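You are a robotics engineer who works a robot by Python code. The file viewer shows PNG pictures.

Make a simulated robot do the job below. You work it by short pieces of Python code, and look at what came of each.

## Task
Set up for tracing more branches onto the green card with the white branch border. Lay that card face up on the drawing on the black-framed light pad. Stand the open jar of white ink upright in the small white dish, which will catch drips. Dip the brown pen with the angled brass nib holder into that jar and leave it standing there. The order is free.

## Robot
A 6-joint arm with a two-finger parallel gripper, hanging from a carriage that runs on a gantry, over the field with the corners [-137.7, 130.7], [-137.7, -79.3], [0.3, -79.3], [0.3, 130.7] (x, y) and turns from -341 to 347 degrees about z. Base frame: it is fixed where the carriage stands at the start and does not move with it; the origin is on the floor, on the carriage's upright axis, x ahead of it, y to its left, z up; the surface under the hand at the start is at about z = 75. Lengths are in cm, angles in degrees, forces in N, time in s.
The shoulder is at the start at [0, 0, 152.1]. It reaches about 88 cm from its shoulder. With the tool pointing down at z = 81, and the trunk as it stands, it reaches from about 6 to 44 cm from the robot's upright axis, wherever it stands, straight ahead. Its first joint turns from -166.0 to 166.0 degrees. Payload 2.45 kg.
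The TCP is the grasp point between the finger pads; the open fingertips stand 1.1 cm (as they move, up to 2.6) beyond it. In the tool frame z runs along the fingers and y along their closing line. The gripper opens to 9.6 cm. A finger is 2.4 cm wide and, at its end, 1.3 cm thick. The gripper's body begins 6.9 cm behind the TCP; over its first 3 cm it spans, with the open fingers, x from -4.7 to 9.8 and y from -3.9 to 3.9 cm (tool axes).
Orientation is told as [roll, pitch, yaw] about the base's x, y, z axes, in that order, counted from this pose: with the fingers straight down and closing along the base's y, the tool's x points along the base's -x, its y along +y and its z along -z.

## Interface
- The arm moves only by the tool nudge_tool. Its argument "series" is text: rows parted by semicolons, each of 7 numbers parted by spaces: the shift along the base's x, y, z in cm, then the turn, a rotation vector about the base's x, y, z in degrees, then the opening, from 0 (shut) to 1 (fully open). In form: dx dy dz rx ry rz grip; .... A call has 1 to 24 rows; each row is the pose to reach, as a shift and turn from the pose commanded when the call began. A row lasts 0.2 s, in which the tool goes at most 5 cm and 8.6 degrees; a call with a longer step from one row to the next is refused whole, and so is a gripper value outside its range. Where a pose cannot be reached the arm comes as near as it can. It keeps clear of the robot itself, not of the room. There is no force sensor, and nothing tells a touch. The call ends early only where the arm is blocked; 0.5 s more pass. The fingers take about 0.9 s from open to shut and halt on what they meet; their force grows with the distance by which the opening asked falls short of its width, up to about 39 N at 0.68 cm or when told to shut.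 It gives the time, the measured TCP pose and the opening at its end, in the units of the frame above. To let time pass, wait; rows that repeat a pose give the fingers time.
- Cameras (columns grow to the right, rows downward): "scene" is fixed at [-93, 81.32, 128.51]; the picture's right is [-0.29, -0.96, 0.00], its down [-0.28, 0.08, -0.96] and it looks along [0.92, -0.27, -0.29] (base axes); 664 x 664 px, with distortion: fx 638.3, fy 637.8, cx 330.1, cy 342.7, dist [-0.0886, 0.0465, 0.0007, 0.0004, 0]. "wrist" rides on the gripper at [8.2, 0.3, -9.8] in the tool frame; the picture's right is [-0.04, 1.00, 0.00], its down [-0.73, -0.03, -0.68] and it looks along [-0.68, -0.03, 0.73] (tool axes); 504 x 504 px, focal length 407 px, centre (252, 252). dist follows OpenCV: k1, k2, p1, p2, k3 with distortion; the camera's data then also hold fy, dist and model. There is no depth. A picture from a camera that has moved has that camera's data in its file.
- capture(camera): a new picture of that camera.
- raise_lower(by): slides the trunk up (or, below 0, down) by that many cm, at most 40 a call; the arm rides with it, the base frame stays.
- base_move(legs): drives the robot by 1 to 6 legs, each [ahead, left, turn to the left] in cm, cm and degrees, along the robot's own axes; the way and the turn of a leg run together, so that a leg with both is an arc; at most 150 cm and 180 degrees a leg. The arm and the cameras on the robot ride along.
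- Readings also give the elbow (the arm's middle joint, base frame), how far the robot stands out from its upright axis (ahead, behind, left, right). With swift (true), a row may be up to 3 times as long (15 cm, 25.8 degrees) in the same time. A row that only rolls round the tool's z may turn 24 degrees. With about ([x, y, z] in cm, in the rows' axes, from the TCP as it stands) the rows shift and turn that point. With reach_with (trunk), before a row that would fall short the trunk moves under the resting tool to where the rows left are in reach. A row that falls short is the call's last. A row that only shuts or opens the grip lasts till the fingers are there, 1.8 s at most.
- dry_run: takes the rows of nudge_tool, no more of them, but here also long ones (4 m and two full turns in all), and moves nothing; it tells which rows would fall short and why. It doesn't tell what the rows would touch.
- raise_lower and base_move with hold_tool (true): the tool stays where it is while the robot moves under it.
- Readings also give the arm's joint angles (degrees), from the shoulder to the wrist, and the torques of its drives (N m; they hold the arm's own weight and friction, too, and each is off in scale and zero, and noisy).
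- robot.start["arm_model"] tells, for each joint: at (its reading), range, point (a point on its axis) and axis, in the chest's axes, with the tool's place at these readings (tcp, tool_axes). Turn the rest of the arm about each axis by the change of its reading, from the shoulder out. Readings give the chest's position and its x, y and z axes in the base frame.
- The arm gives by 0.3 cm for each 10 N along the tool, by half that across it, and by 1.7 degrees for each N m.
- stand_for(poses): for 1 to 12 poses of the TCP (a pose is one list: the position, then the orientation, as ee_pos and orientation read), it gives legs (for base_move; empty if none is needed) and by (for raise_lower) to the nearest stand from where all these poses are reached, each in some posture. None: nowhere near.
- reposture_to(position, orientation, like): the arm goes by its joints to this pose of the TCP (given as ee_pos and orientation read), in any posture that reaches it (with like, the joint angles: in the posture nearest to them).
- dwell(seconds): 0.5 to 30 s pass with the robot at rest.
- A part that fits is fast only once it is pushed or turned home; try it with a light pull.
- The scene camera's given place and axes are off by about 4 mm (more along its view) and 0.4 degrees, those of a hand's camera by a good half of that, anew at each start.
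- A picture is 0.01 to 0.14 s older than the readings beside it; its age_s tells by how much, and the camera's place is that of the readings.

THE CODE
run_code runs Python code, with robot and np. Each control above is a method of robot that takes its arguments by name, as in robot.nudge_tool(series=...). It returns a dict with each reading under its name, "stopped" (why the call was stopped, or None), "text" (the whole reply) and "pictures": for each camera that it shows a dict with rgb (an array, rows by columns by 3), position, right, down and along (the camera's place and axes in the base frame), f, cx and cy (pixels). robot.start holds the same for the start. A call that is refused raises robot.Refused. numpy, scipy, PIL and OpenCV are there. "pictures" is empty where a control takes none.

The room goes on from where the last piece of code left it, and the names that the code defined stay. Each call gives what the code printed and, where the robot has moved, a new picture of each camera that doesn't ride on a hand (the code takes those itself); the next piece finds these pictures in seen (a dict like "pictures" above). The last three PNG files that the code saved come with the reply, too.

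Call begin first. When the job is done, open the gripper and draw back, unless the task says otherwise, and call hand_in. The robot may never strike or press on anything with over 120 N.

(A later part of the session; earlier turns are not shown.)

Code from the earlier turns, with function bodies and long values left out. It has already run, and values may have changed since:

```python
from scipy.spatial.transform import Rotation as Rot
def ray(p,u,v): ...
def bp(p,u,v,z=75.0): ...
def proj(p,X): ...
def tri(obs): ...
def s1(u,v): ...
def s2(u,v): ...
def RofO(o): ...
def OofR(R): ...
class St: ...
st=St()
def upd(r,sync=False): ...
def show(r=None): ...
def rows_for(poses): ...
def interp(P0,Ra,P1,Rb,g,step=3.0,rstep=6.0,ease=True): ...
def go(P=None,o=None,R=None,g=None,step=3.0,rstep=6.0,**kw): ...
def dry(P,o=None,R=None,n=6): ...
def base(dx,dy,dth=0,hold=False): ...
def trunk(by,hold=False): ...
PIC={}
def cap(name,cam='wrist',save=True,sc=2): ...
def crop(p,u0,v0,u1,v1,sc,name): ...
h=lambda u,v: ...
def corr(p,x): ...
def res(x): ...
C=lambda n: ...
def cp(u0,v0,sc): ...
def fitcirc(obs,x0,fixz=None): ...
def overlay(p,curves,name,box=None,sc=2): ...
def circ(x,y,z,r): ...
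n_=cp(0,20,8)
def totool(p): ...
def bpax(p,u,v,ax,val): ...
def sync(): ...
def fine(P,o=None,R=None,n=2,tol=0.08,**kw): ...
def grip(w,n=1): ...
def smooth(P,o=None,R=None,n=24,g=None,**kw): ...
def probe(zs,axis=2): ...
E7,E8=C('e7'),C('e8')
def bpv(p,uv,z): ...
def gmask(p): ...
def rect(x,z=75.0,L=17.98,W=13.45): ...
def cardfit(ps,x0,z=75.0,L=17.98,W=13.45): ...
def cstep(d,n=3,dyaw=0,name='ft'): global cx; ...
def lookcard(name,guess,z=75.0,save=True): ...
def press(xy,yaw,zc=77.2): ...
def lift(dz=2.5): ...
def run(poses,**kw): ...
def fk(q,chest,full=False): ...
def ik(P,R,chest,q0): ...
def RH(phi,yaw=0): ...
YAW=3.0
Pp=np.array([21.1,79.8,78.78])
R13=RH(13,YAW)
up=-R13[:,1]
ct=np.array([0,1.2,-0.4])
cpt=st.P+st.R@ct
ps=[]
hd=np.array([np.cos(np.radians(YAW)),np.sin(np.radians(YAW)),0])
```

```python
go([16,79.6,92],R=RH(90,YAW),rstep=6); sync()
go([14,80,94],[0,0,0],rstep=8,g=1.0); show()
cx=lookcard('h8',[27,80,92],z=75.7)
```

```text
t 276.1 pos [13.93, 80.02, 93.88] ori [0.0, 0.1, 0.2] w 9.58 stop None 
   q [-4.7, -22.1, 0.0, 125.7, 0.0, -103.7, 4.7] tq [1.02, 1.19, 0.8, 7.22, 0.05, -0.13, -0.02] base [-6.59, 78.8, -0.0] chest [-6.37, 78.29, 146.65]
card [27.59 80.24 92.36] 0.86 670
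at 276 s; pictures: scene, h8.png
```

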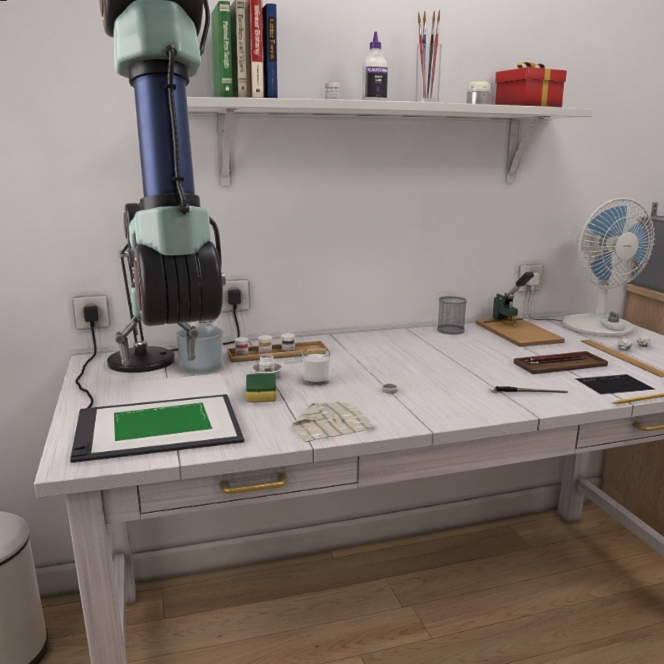

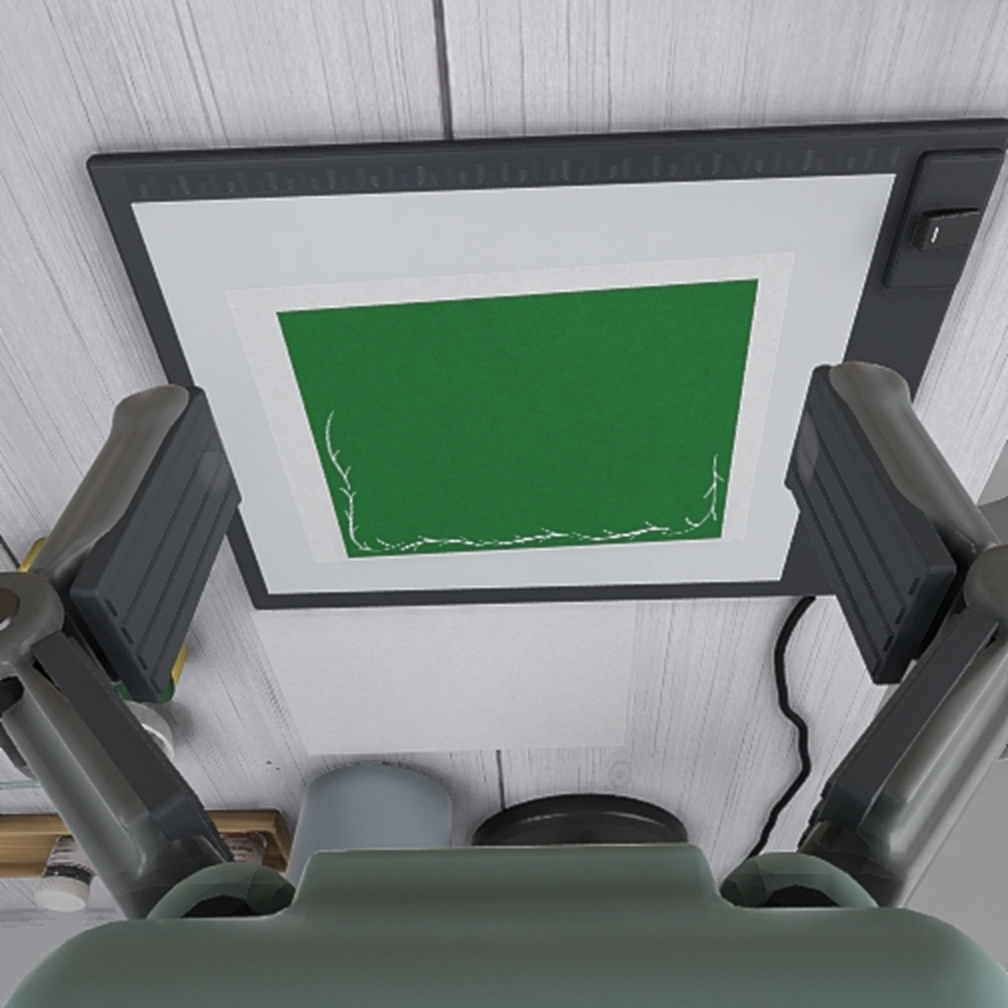

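```python
base(-4,-84); show()
trunk(143-st.r['chest position'][2],hold=True)
go([22.77,0.36,88],[0,0,71.4],rstep=8); sync(); show(); cap('p1')
go([22.77,0.36,81.5],[0,0,71.4],step=1.5,g=3.0/9.6); sync(); show(); cap('p2')
```

```text
t 280.6 pos [10.42, -2.67, 93.9] ori [0.0, 0.1, 0.6] w 9.58 stop None 
   q [-4.6, -22.1, 0.0, 125.7, 0.0, -103.8, 4.5] tq [0.18, 1.71, 0.75, 7.29, -0.02, -0.03, 0.03] base [-10.07, -4.37, 0.2] chest [-9.96, -4.46, 146.57]
t 284.4 pos [22.74, 0.24, 87.97] ori [0.0, 0.0, 71.5] w 9.58 stop None 
   q [-8.0, -1.9, 0.0, 103.6, -0.1, -101.7, -63.0] tq [0.81, 7.83, 0.81, 7.25, 0.08, 0.1, 0.02] base [-10.07, -4.41, 0.2] chest [-9.92, -4.51, 143.01]
t 286.3 pos [22.85, 0.5, 81.43] ori [0.1, 0.0, 71.5] w 2.96 stop None 
   q [-8.2, -1.4, 0.0, 90.9, -0.1, -89.6, -62.8] tq [-0.17, 7.94, 0.7, 7.1, -0.05, 0.07, 0.05] base [-10.07, -4.41, 0.2] chest [-9.91, -4.51, 143.01]
at 286 s; pictures: scene, p1.png, p2.png
```

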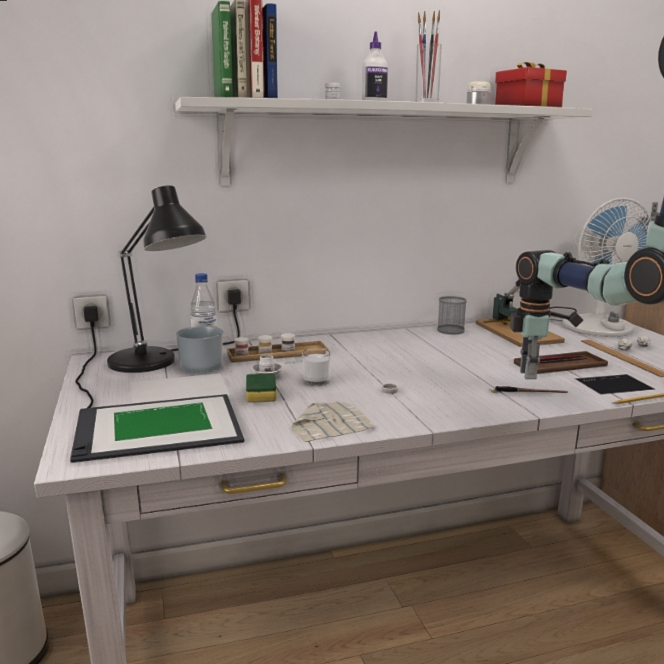

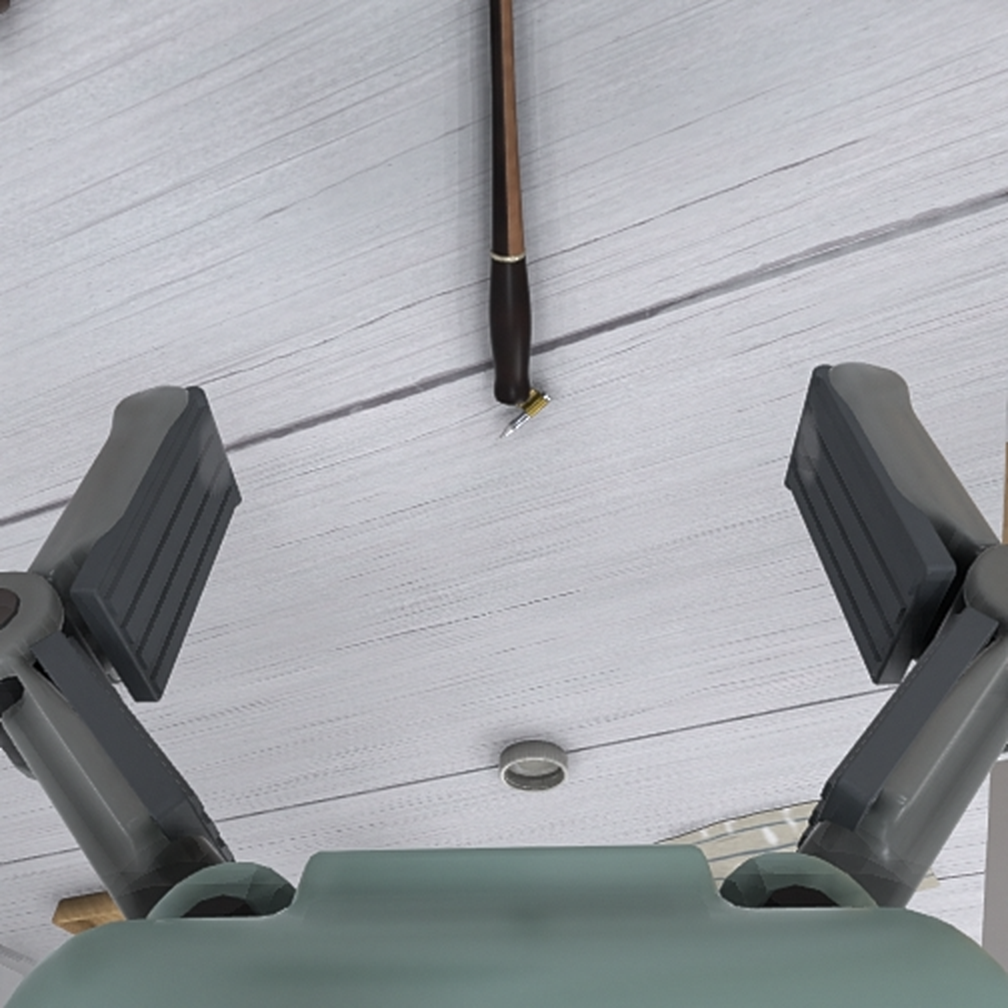

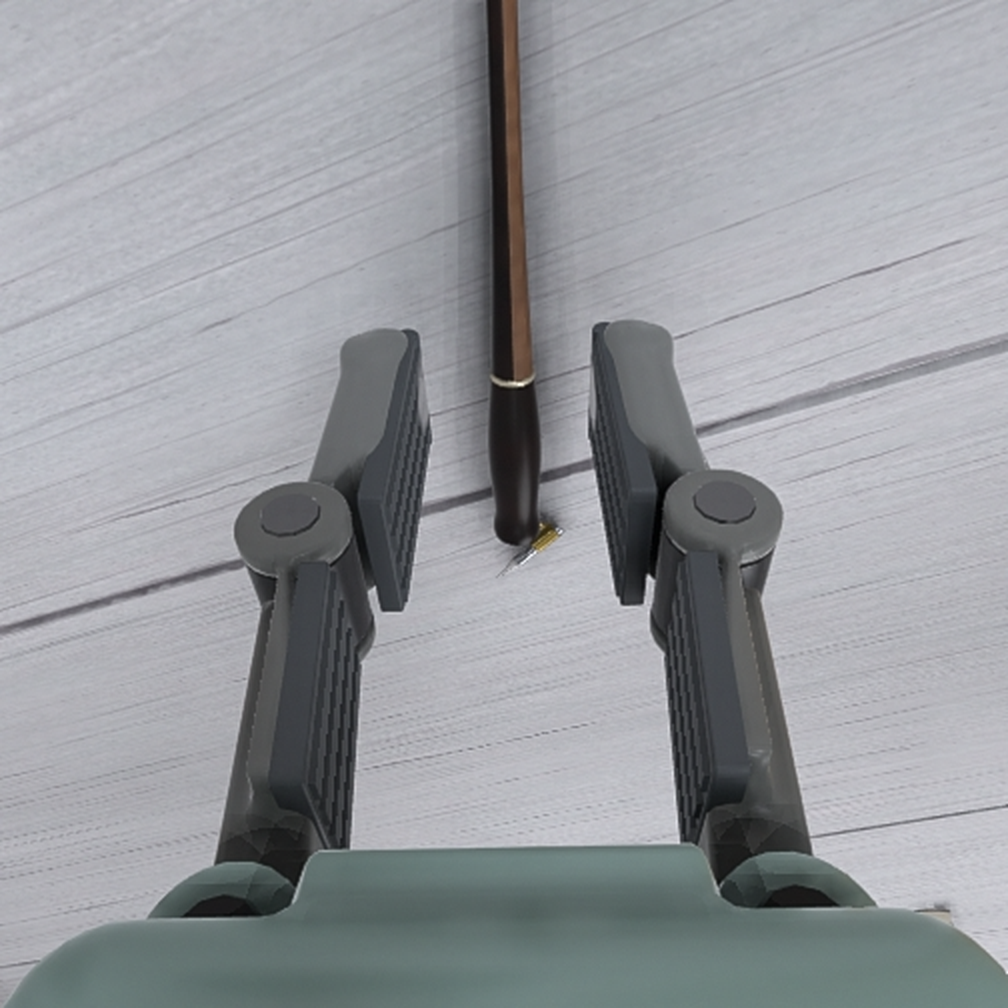

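```python
P1,P2=C('p1'),C('p2')
tip,e=tri([(C('a7'),*n_(903,635)),(C('a3'),*h(787,149)),(P1,*h(499,440)),(P2,*h(498,577))]); print('tip',tip,e)
back,e=tri([(C('a7'),*n_(645,225)),(C('a3'),*h(769,73)),(P1,*h(548,396)),(P2,*h(560,531))]); print('back',back,e)
ring,e=tri([(C('a3'),*h(590,63)),(C('a2'),*h(637,298)),(P1,*h(508,255)),(P2,*h(512,378))]); print('ring',ring,e)
for p,l in [(P2,[((486,0),(517,0),75.45),((490,200),(525,200),75.52),((491,378),(534,378),75.6),((489,440),(541,440),75.62),((494,525),(539,525),75.65)])]:
    for a,b,z in l:
        A_,B_=bp(p,*h(*a),z),bp(p,*h(*b),z); print((A_+B_)/2,np.linalg.norm(A_-B_))
jo=[(E7,*h(*uv)) for uv in [(441,280),(505,222),(569,278),(505,335),(460,238),(550,237),(460,320),(550,319)]]+[(E8,*h(*uv)) for uv in [(469,402),(516,364),(564,401),(516,440)]]
print('jar',fitcirc(jo,[49.4,54.75,79.85,1.35],79.85))
def RP(head,lean=0): # pen upright, camera up; lean>0 pitches the tool down
    return Rot.from_euler('z',head,degrees=True).as_matrix()@Rot.from_euler('y',-90+lean,degrees=True).as_matrix()@RofO([0,0,180])
print(RP(0))
for b in [(-2,82,140),(-5,80,136),(0,85,135),(-8,75,135),(-5,85,130)]:
    print(b)
    for P,l in [([47.5,54.75,93],0),([47.5,54.75,85.3],0),([50,54.75,85.3],22),([42,54.75,88],22)]:
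        q,e=ik(np.array(P),RP(0,l),np.array(b,float),[45,0,0,70,-110,-60,0]); q2,e2=ik(np.array(P),RP(0,l),np.array(b,float),[45,0,0,70,110,-60,0])
        print('   ',q if e<=e2 else q2,round(min(e,e2),2))
```

```text
tip [26.21  8.69 75.62] [0.1  0.04 0.05 0.04]
back [24.05  7.78 75.36] [0.03 0.01 0.02 0.03]
ring [23.46  2.42 75.73] [0.03 0.08 0.05 0.03]
[21.07 -4.5  75.45] 0.5212069115930805
[22.16 -1.31 75.52] 0.6838304716692519
[23.48  2.54 75.6 ] 0.9820306414601344
[24.03  4.23 75.62] 1.2629807319137765
[24.97  6.9  75.65] 1.197332854507271
jar (array([49.35, 54.77, 79.85,  1.34]), np.float64(0.03537182639330201))
[[ 0. -0.  1.]
 [-0. -1.  0.]
 [ 1. -0. -0.]]
(-2, 82, 140)
    [ 44.92  12.03   0.    59.42 107.71 -47.82  64.57] 0.0
    [ 44.75  29.41   0.    12.72 126.69 -60.63  32.54] 0.56
    [ 40.91  17.78   0.    52.27  79.45 -38.13  85.34] 0.0
    [  49.3     4.82    0.     75.45 -110.8    48.76  -83.59] 0.0
(-5, 80, 136)
    [ 39.78  10.73   0.    69.23 101.84 -40.81  74.52] 0.0
    [ 39.78  19.1    0.    40.73 121.13 -48.36  47.73] 0.0
    [ 36.24  16.61   0.    62.13  68.01 -36.23 101.24] 0.0
    [ 43.67   4.33   0.    83.73  61.22 -46.92 109.14] 0.0
(0, 85, 135)
    [ 50.06  10.19   0.    71.89  96.58 -50.5   79.72] 0.0
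    [ 50.06  17.24   0.    45.96 110.69 -55.03  56.61] 0.0
    [  45.78   15.04    0.     66.34 -112.37   45.94  -80.44] 0.0
    [ 54.66   4.97   0.    84.85  63.76 -57.48 104.68] 0.0
(-8, 75, 135)
    [  31.29    9.38    0.     72.95  -77.6    32.13 -104.55] 0.0
    [ 31.29  16.15   0.    47.63 126.03 -39.94  46.51] 0.0
    [ 28.4   15.73   0.    65.36  61.07 -30.25 111.17] 0.0
    [ 34.51   2.73   0.    87.53  54.26 -40.32 118.9 ] 0.0
(-5, 85, 130)
    [ 44.92  14.59   0.    75.4   90.02 -44.91  89.98] 0.0
    [  44.93   18.74    0.     54.31  -73.7    47.38 -113.35] 0.0
    [ 41.29  20.02   0.    68.59  59.7  -45.11 111.43] 0.0
    [ 48.83   9.72   0.    88.2   56.89 -56.43 116.52] 0.0
at 286 s; pictures: none, as the robot has not moved
```

```python
G=np.array([22.74,0.36,77.76])
fine(G+[0,0,1.0],[0,0,71.1],step=0.8); show()
sync(); go(G,[0,0,71.1],step=0.3); show()
if abs(st.r['ee_pos'][2]-G[2])>0.1:
    sync(); go(G,[0,0,71.1]); show()
cap('p3')
run([(st.P,st.R,w/9.6) for w in (2.3,1.7,1.25,0.9,0.55,0.2,0.2,0.2)]); show(); cap('p4')
```

```text
t 288.9 pos [22.64, 0.3, 78.78] ori [0.2, 0.1, 71.0] w 2.96 stop None 
   q [-8.0, -1.0, 0.0, 85.2, -0.1, -84.4, -62.5] tq [0.18, 8.04, 0.77, 7.2, -0.03, 0.04, 0.04] base [-10.07, -4.41, 0.2] chest [-9.92, -4.51, 143.01]
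t 290.5 pos [22.81, 0.46, 77.63] ori [0.2, 0.1, 71.0] w 2.96 stop None 
   q [-8.1, -0.2, 0.0, 82.2, -0.1, -82.1, -62.4] tq [0.19, 7.82, 0.73, 7.25, -0.02, -0.03, 0.03] base [-10.07, -4.41, 0.2] chest [-9.91, -4.51, 143.01]
t 291.2 pos [22.56, 0.27, 77.83] ori [-0.4, 0.1, 71.1] w 2.96 stop None 
   q [-8.1, -0.9, 0.0, 83.2, -0.3, -82.1, -62.4] tq [0.24, 8.4, 0.69, 6.9, -0.04, 0.07, 0.04] base [-10.07, -4.41, 0.2] chest [-9.91, -4.51, 143.01]
t 293.5 pos [22.75, 0.27, 77.7] ori [-0.4, 0.1, 71.1] w 0.89 stop None 
   q [-8.0, -0.7, 0.0, 83.0, -0.3, -82.0, -62.4] tq [0.34, 8.28, 0.72, 6.97, -0.02, 0.0, 0.02] base [-10.07, -4.41, 0.2] chest [-9.91, -4.51, 143.01]
at 294 s; pictures: scene, p3.png, p4.png
```

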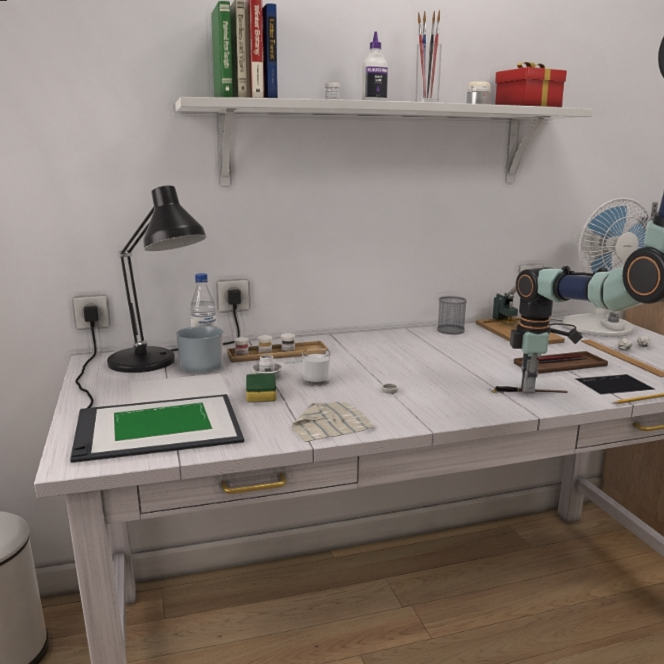

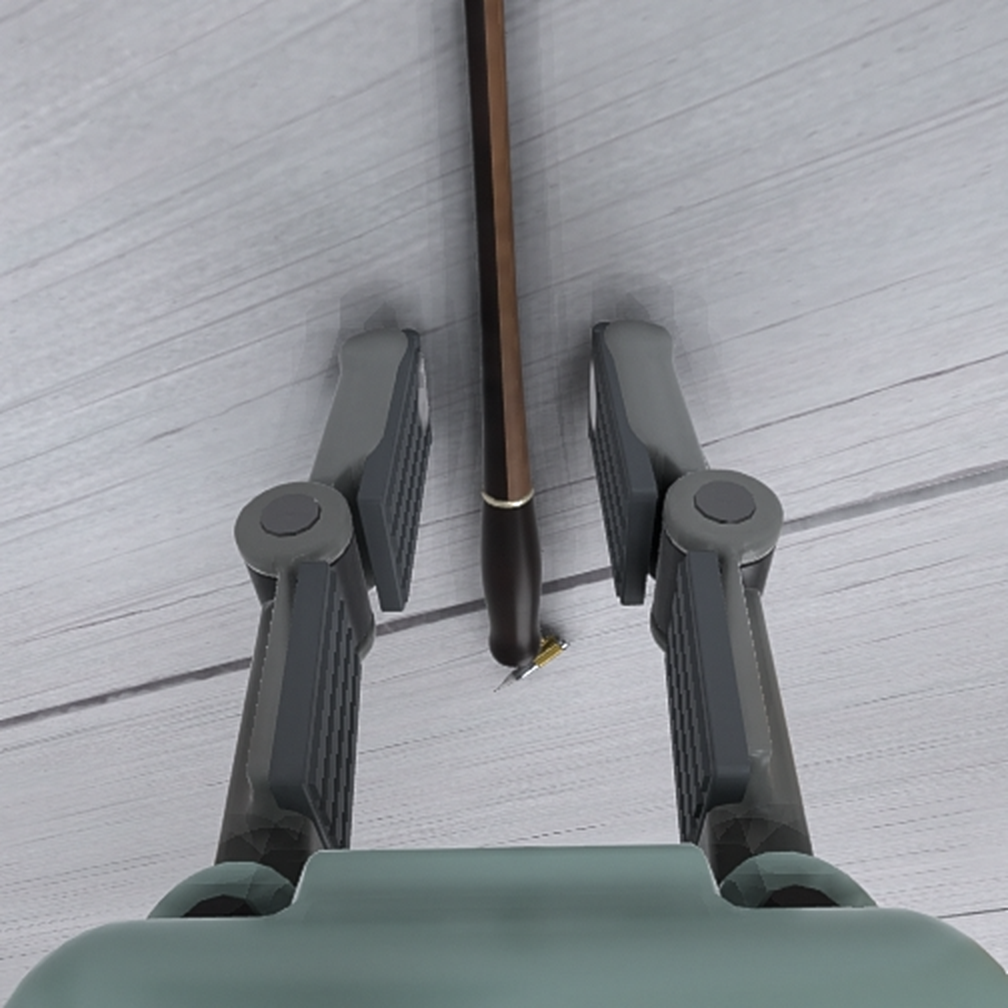

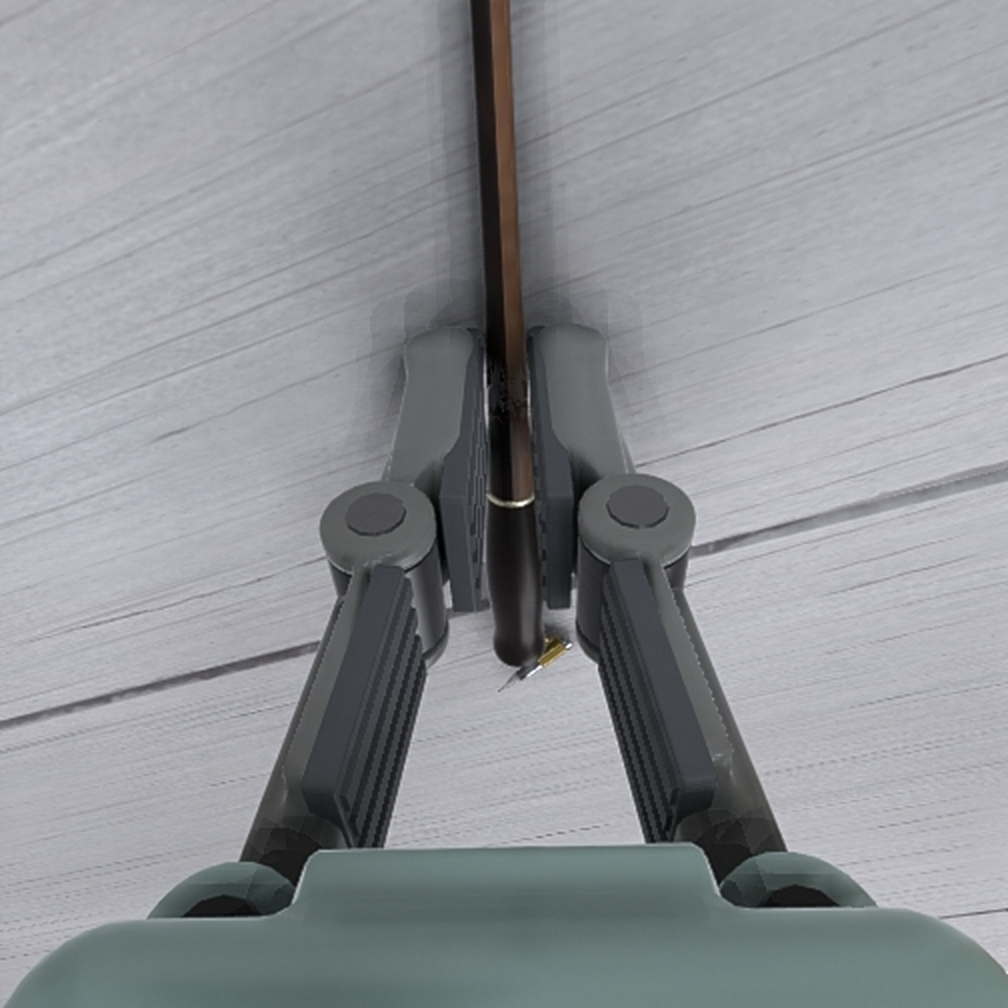

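```python
Pg,Rg=PIC['p4']['ee']
print('tool coords',[Rg.T@(x-Pg) for x in (tip,back,ring)])
smooth(st.P+[0,0,3],n=6); smooth(st.P+[0,0,12],n=10); show(); cap('p5')
crop(PIC['p4'],220,290,310,360,10,'p4c'); crop(PIC['p5'],220,290,310,360,10,'p5c')
q=np.array(st.r['joint angles']); ch=np.array(st.r['chest position'])
for P,R,g in interp(st.P,st.R,[24,12,95],RP(71.1),0,rstep=12,ease=False):
    q,e=ik(P,R,ch,q); print(q,round(e,2))
print(dry([24,12,95],R=RP(71.1),n=12))
```

```text
tool coords [array([-9.09, -0.53,  2.07]), array([-7.53,  1.21,  2.32]), array([-2.27,  0.04,  1.97])]
t 297.4 pos [22.58, 0.18, 92.83] ori [-0.4, 0.1, 71.1] w 0.89 stop None 
   q [-7.9, -0.9, 0.0, 111.8, -0.3, -110.5, -62.6] tq [0.44, 8.72, 0.79, 6.98, -0.02, -0.07, 0.02] base [-10.07, -4.41, 0.2] chest [-9.91, -4.51, 143.01]
[ -12.34   -4.97    0.    115.79   -3.94 -103.21  -68.41] 0.0
[-15.97  -9.62   0.   119.21  -7.43 -94.31 -73.78] 0.0
[-19.18 -14.35   0.   121.42 -10.5  -84.04 -78.83] 0.0
[-21.71 -18.95   0.   122.36 -13.11 -72.58 -83.86] 0.0
[-23.2  -23.1    0.   122.01 -15.05 -60.1  -89.39] 0.0
[-23.21 -26.52   0.   120.45 -15.47 -46.84 -96.58] 0.0
[ -21.31  -28.91    0.    117.83  -11.8   -33.23 -108.29] 0.0
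[ -17.28  -30.06    0.    114.31    4.92  -20.93 -133.61] 0.0
[ -14.84  -29.94    0.    110.92   35.09  -14.78 -172.  ] 0.73
[ -21.06  -29.65    0.    109.04   28.82   -7.65 -172.  ] 3.38
[ -26.46  -29.27    0.    106.34   21.76   -0.25 -172.  ] 5.91
[  5.6  -21.53   0.    95.13 -84.08  52.08 -81.86] 0.0
[  3.55 -19.14   0.    92.44 -82.4   55.   -91.43] 1.76
[  0.   -17.59   0.    91.52 -82.29  55.   -99.34] 4.13
[  -3.24  -16.22    0.     91.3   -83.78   55.   -106.16] 6.48
would fall short: row 8, 9, 10, 11, 12 (row 8: joint 6 at its end (1 is at the shoulder); short by 0.9 cm and 15.0 degrees; another posture of the arm reaches the last pose; with reach_with the robot looks for a place from which the rows are in reach)
at 297 s; pictures: scene, p5.png, p4c.png, p5c.png
```

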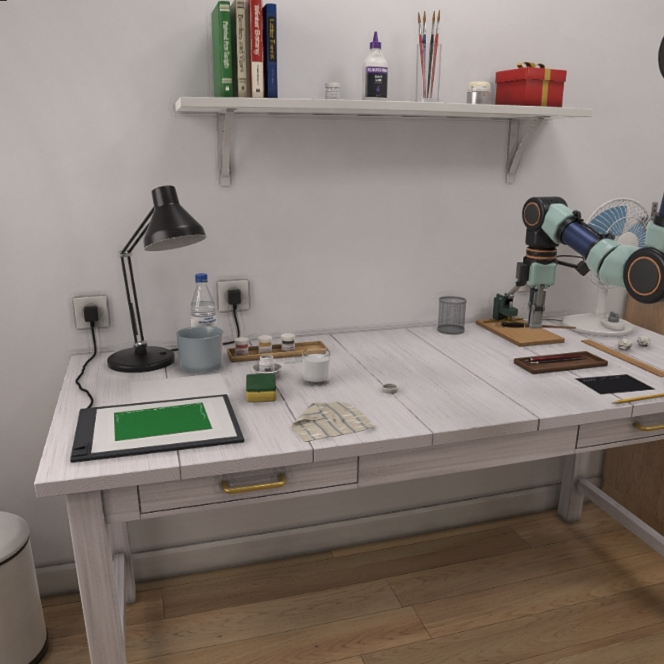

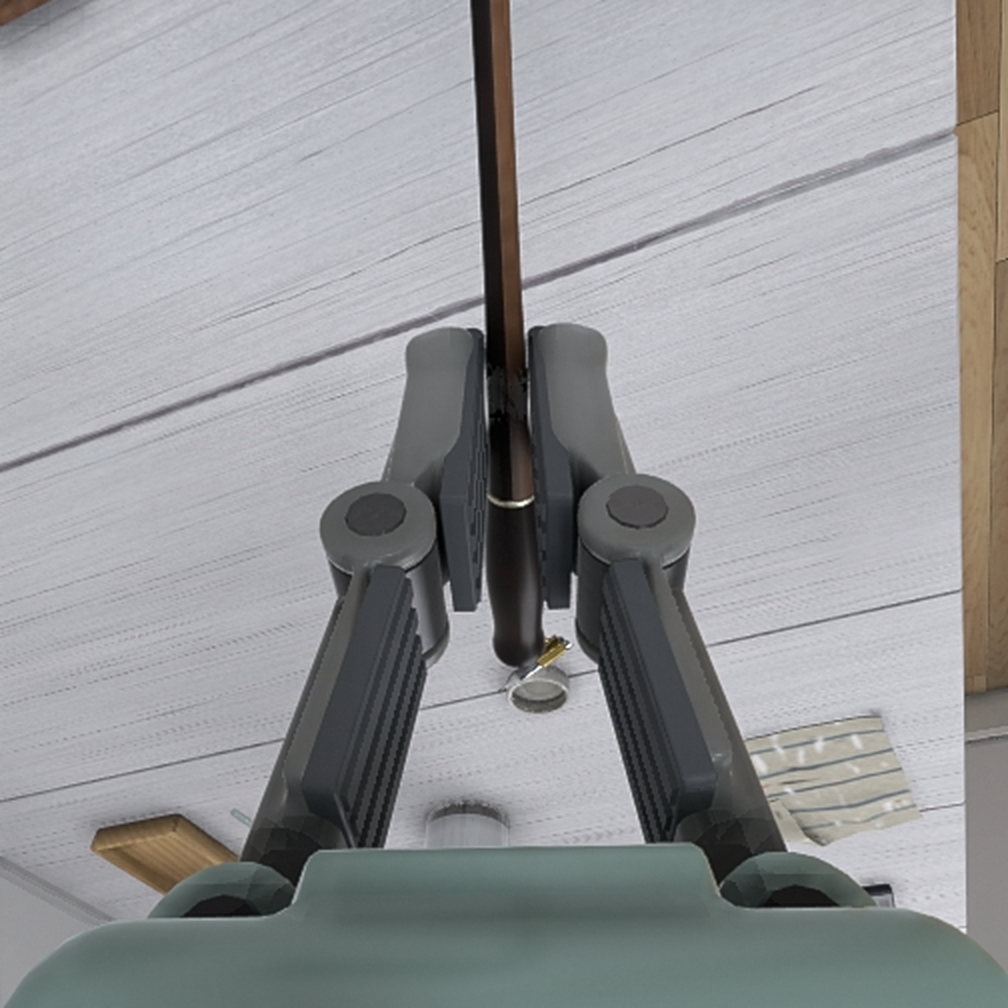

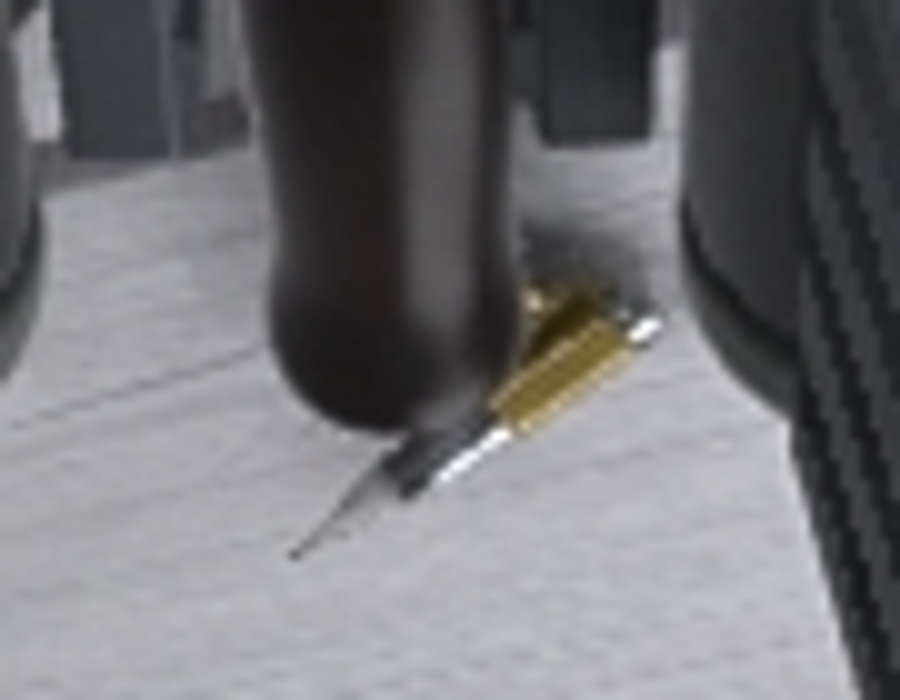

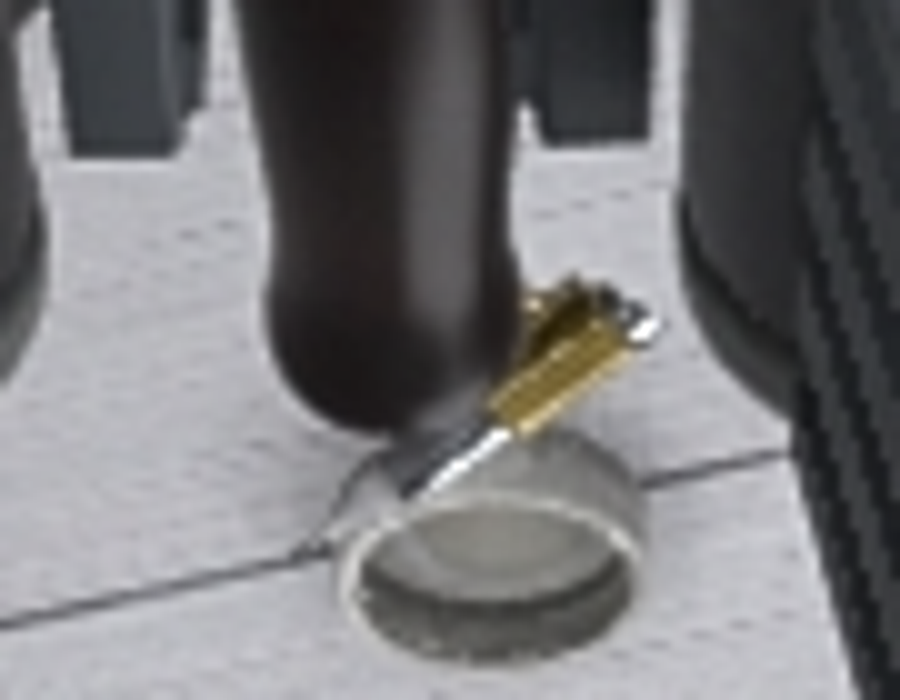

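```python
q=np.array(st.r['joint angles']); ch=np.array(st.r['chest position'])
for P,R,g in interp(st.P,st.R,[32,0,96],RP(-45),0,rstep=12,ease=False):
    q,e=ik(P,R,ch,q); print(q,round(e,2))
print(dry([32,0,96],R=RP(-45),n=12))
for b in [(-3,24,133),(-3,22,130)]:
    print(b); qq=q.copy()
    for P,l in [([47.5,54.75,93],0),([47.5,54.75,85.3],0),([50,54.75,85.3],22),([42,54.75,88],22)]:
        qq,e=ik(np.array(P),RP(0,l),np.array(b,float),qq); print('   ',qq,round(e,2),fk(qq,np.array(b,float),True)[2][3])
```

```text
[ -14.93    0.54    0.    110.02  -11.11 -110.04  -65.57] 0.0
[ -20.84    1.42    0.    107.63  -22.02 -108.53  -68.59] 0.0
[ -26.07    2.02    0.    104.27  -32.53 -106.21  -71.35] 0.0
[ -30.48    2.37    0.    100.11  -42.58 -103.18  -73.61] 0.0
[-34.01   2.49   0.    95.3  -52.25 -99.61 -75.24] 0.0
[-36.57   2.44   0.    89.99 -61.72 -95.65 -76.15] 0.0
[-38.09   2.28   0.    84.32 -71.28 -91.45 -76.32] 0.0
[-38.46   2.07   0.    78.4  -81.25 -87.12 -75.67] 0.0
[-37.54   1.92   0.    72.34 -92.03 -82.82 -74.13] 0.0
every row is in reach
(-3, 24, 133)
    [-47.32  13.63   0.    71.02 -94.91 -47.55 -82.74] 0.0 [ 5.06 32.74 99.45]
    [ -47.32   19.96    0.     46.09 -110.52  -51.71  -58.85] 0.0 [  7.52  35.4  100.97]
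    [ -43.44   18.91    0.     64.53  -65.16  -44.63 -103.51] 0.0 [  7.83  34.26 100.69]
    [ -51.49    8.35    0.     84.35  -61.05  -56.01 -109.48] 0.0 [ 2.45 30.85 98.5 ]
(-3, 22, 130)
    [-49.11  15.43   0.    74.18 -90.34 -49.11 -89.48] 0.0 [ 5.47 31.78 96.84]
    [ -49.11   19.78    0.     52.7  -104.61  -51.37  -67.34] 0.0 [ 7.09 33.65 97.92]
    [ -45.25   20.52    0.     67.82  -61.64  -48.44 -108.43] 0.0 [ 8.14 33.24 98.12]
    [ -53.24   10.87    0.     86.67  -59.13  -59.93 -113.4 ] 0.0 [ 3.14 30.22 95.92]
at 297 s; pictures: scene
```

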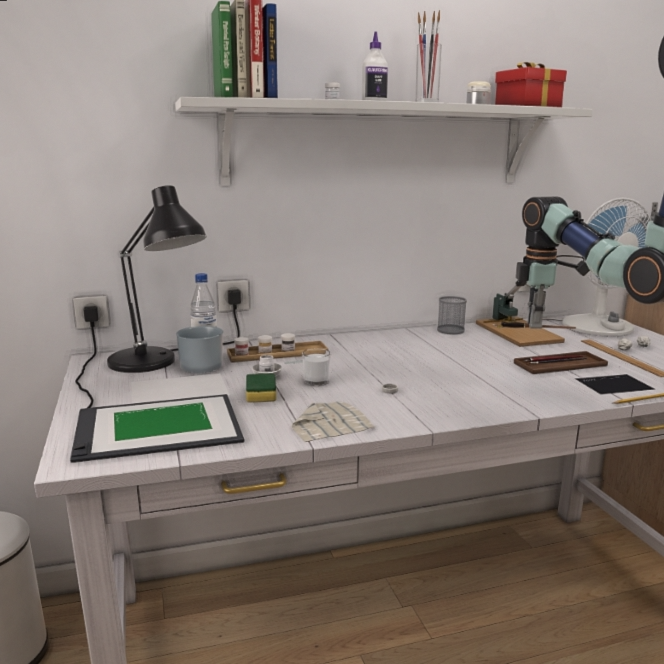

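```python
sync()
go([32,0,96],R=RP(-45),rstep=5.5); show()
trunk(133-st.r['chest position'][2],hold=True); show()
print(dry([40,24,96],R=RP(0)))
go([40,24,96],R=RP(0),step=2,rstep=4); show()
base(7,27.5); show(); cap('q1')
```

```text
t 302.0 pos [32.02, 0.05, 95.91] ori [50.4, 89.7, -174.6] w 0.89 stop None 
   q [-37.1, 2.2, 0.0, 72.0, -91.8, -82.9, -74.3] tq [0.89, 8.74, 0.83, 7.37, -1.87, -0.38, 0.05] base [-10.07, -4.41, 0.2] chest [-9.92, -4.52, 143.01]
t 304.1 pos [32.09, 0.08, 96.1] ori [-21.4, 89.9, 113.4] w 0.89 stop None 
   q [-37.1, -1.6, 0.0, 95.8, -89.4, -82.6, -94.2] tq [0.33, 8.3, 0.68, 7.46, -1.95, 0.15, 0.05] base [-10.07, -4.41, 0.2] chest [-9.91, -4.52, 133.07]
every row is in reach
t 307.4 pos [40.01, 24.02, 95.9] ori [170.4, 89.7, -9.4] w 0.89 stop None 
   q [-45.2, 9.1, 0.0, 82.3, -89.1, -45.7, -91.7] tq [0.84, 12.08, 0.74, 8.83, -1.22, 0.11, -0.01] base [-10.07, -4.41, 0.2] chest [-9.91, -4.52, 133.08]
t 309.6 pos [46.5, 51.62, 95.91] ori [159.4, 89.8, -20.6] w 0.89 stop None 
   q [-45.3, 9.0, 0.0, 82.4, -89.0, -45.7, -91.8] tq [0.47, 12.61, 0.74, 8.66, -1.34, 0.1, 0.02] base [-2.89, 22.89, 0.4] chest [-3.31, 23.22, 133.12]
at 310 s; pictures: scene, q1.png
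```

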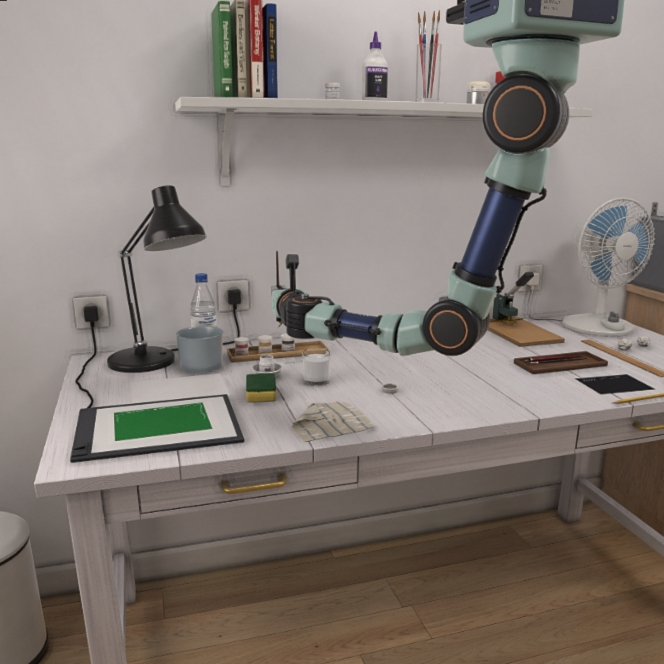

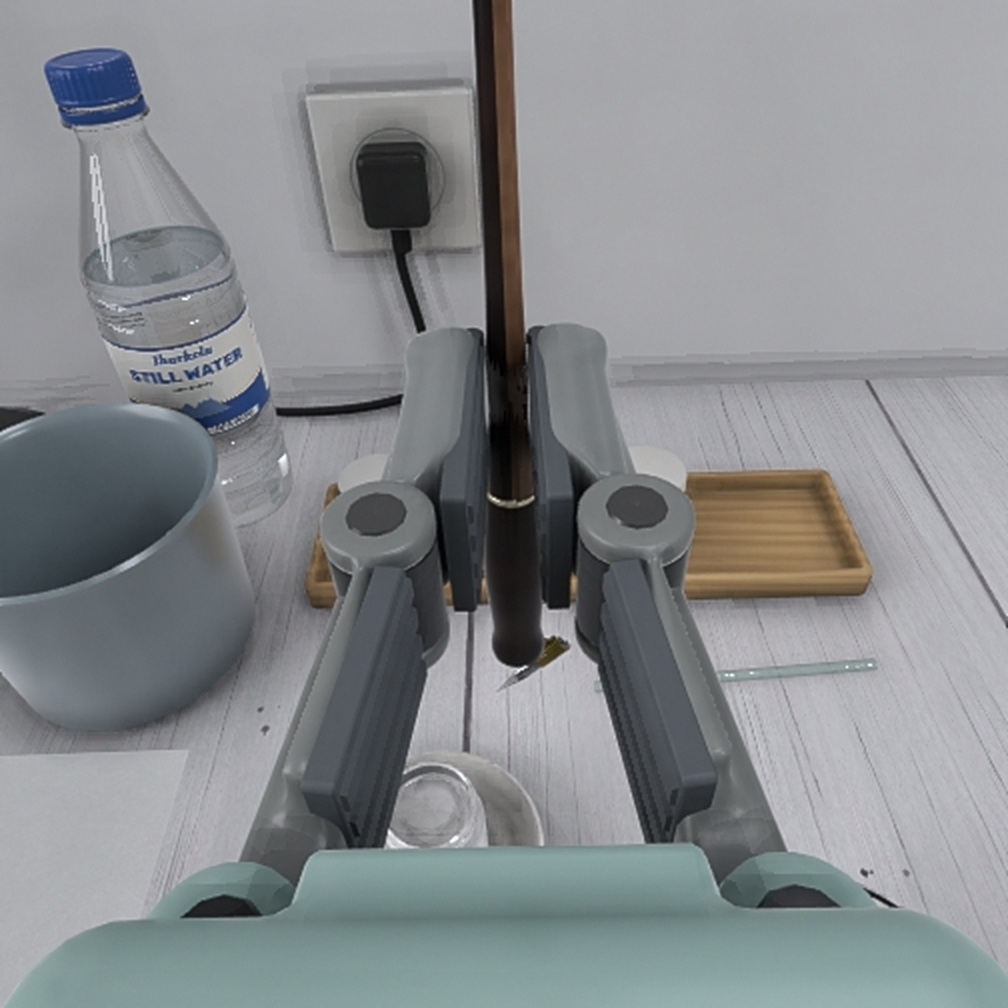

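```python
T=totool(C('q1'))
tipT=bpax(T,*h(497,692),2,2.07); backT=bpax(T,*h(571,646),2,2.32); lft=bpax(T,*h(491,640),2,2.0); rgt=bpax(T,*h(544,640),2,2.0)
print(tipT,backT,lft,rgt)
JC=np.array([49.35,54.77,79.85])
go([47.25,55.19,94],R=RP(0),step=1.5); sync()
fine([47.25,55.19,90.0],R=RP(0),step=1.0); show(); cap('q2')
overlay(C('q2'),[circ(*JC,1.35),circ(*JC,1.51)],'q2c',(200,290,320,410),8)
```

```text
[-8.85 -0.54  2.07] [-7.39  1.28  2.32] [-6.69 -0.59  2.  ] [-6.73  0.63  2.  ]
t 313.8 pos [47.28, 55.21, 89.94] ori [14.7, 89.9, -165.3] w 0.89 stop None 
   q [-47.8, 17.2, 0.0, 59.8, -101.3, -49.6, -72.8] tq [0.39, 14.32, 0.74, 8.31, -1.3, -0.4, 0.0] base [-3.62, 23.39, 0.5] chest [-3.22, 23.45, 133.03]
at 314 s; pictures: scene, q2.png, q2c.png
```

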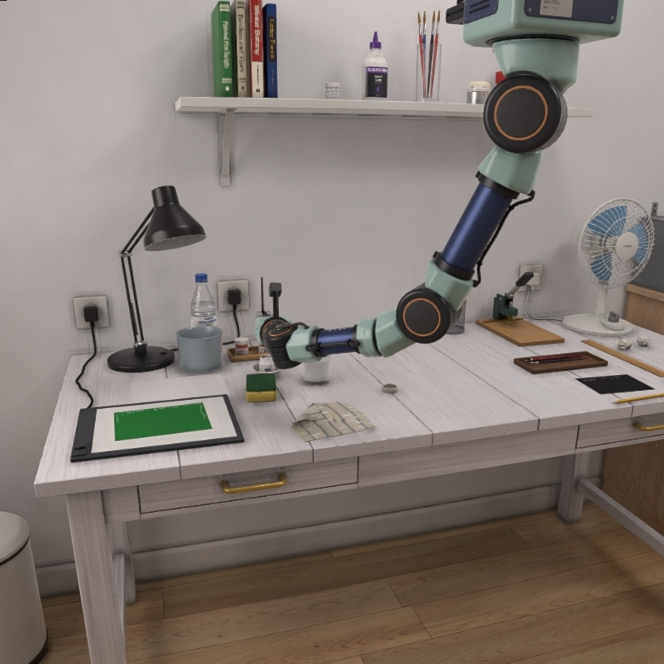

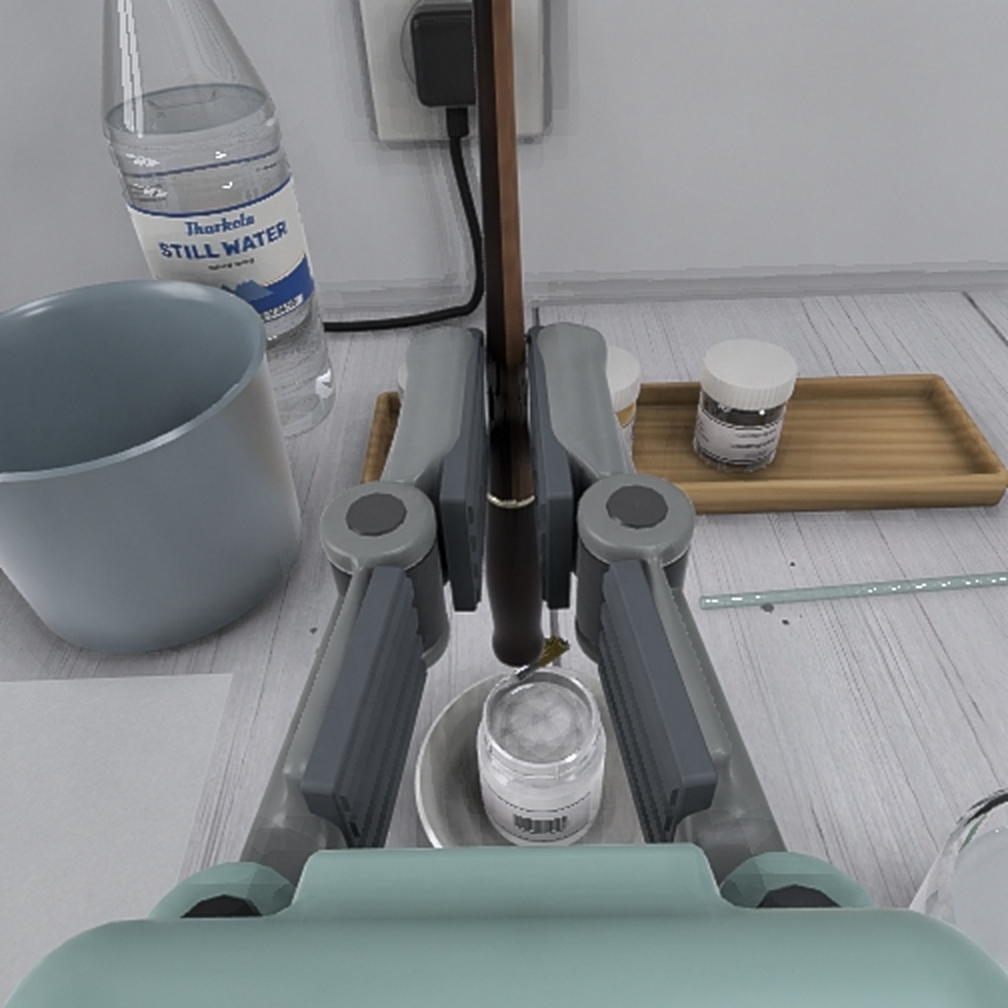

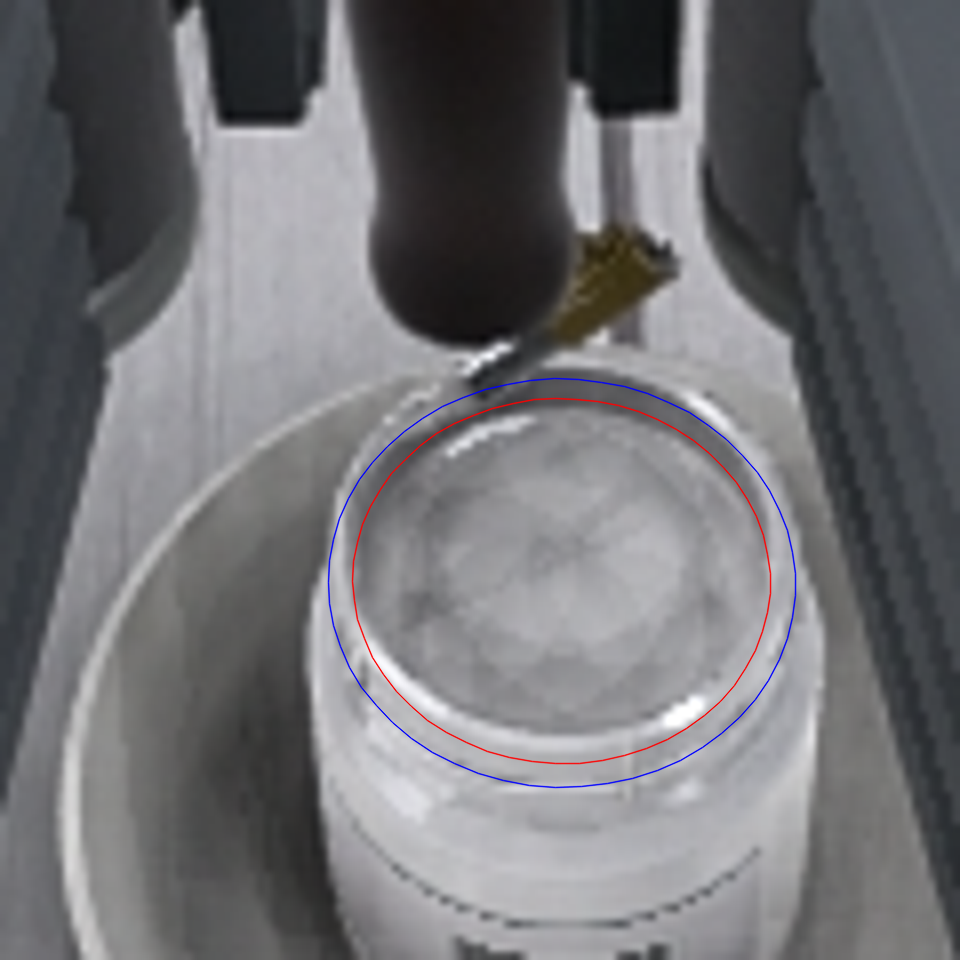

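```python
Q2=C('q2'); f=cp(200,290,8)
qo=[(Q2,*f(*uv)) for uv in [(560,368),(565,735),(357,552),(772,552),(712,685),(415,683),(710,420)]]
print(fitcirc(qo,[49.4,54.75,79.85,1.35],79.85), fitcirc(qo+jo,[49.4,54.75,79.85,1.35]))
Jq=fitcirc(qo,[49.4,54.75,79.85,1.35],79.85)[0]
TX,TY=Jq[0]-2.12,Jq[1]+0.37
sync(); fine([TX,TY,89.3],R=RP(0),step=0.4,n=1); show()
go([TX,TY,88.0],step=0.3); show(); cap('q3',save=False); crop(PIC['q3'],200,280,320,400,8,'q3c')
go([TX,TY,86.8],step=0.3); show(); cap('q4',save=False); crop(PIC['q4'],200,280,320,400,8,'q4c')
```

```text
(array([49.56, 54.75, 79.85,  1.37]), np.float64(0.012845499120842615)) (array([49.24, 54.75, 80.15,  1.32]), np.float64(0.07423996671797618))
t 315.2 pos [47.33, 55.0, 89.2] ori [-56.5, 89.9, 123.6] w 0.89 stop None 
   q [-47.6, 17.6, 0.0, 57.7, -102.9, -49.7, -70.5] tq [0.34, 15.19, 0.81, 7.96, -1.3, -0.55, 0.04] base [-3.62, 23.39, 0.5] chest [-3.21, 23.46, 133.03]
t 316.8 pos [47.33, 55.1, 87.96] ori [-83.8, 89.9, 96.2] w 0.89 stop None 
   q [-47.7, 18.6, 0.0, 53.7, -105.2, -50.6, -66.7] tq [0.03, 14.38, 0.79, 7.61, -1.33, -0.68, 0.03] base [-3.62, 23.39, 0.5] chest [-3.22, 23.46, 133.03]
t 318.4 pos [47.26, 55.1, 86.83] ori [-87.8, 89.8, 92.4] w 0.89 stop None 
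   q [-47.7, 20.0, 0.0, 48.9, -107.9, -51.5, -62.5] tq [0.19, 14.78, 0.78, 7.89, -1.21, -0.7, 0.0] base [-3.62, 23.39, 0.5] chest [-3.22, 23.46, 133.03]
at 318 s; pictures: scene, q3c.png, q4c.png
```

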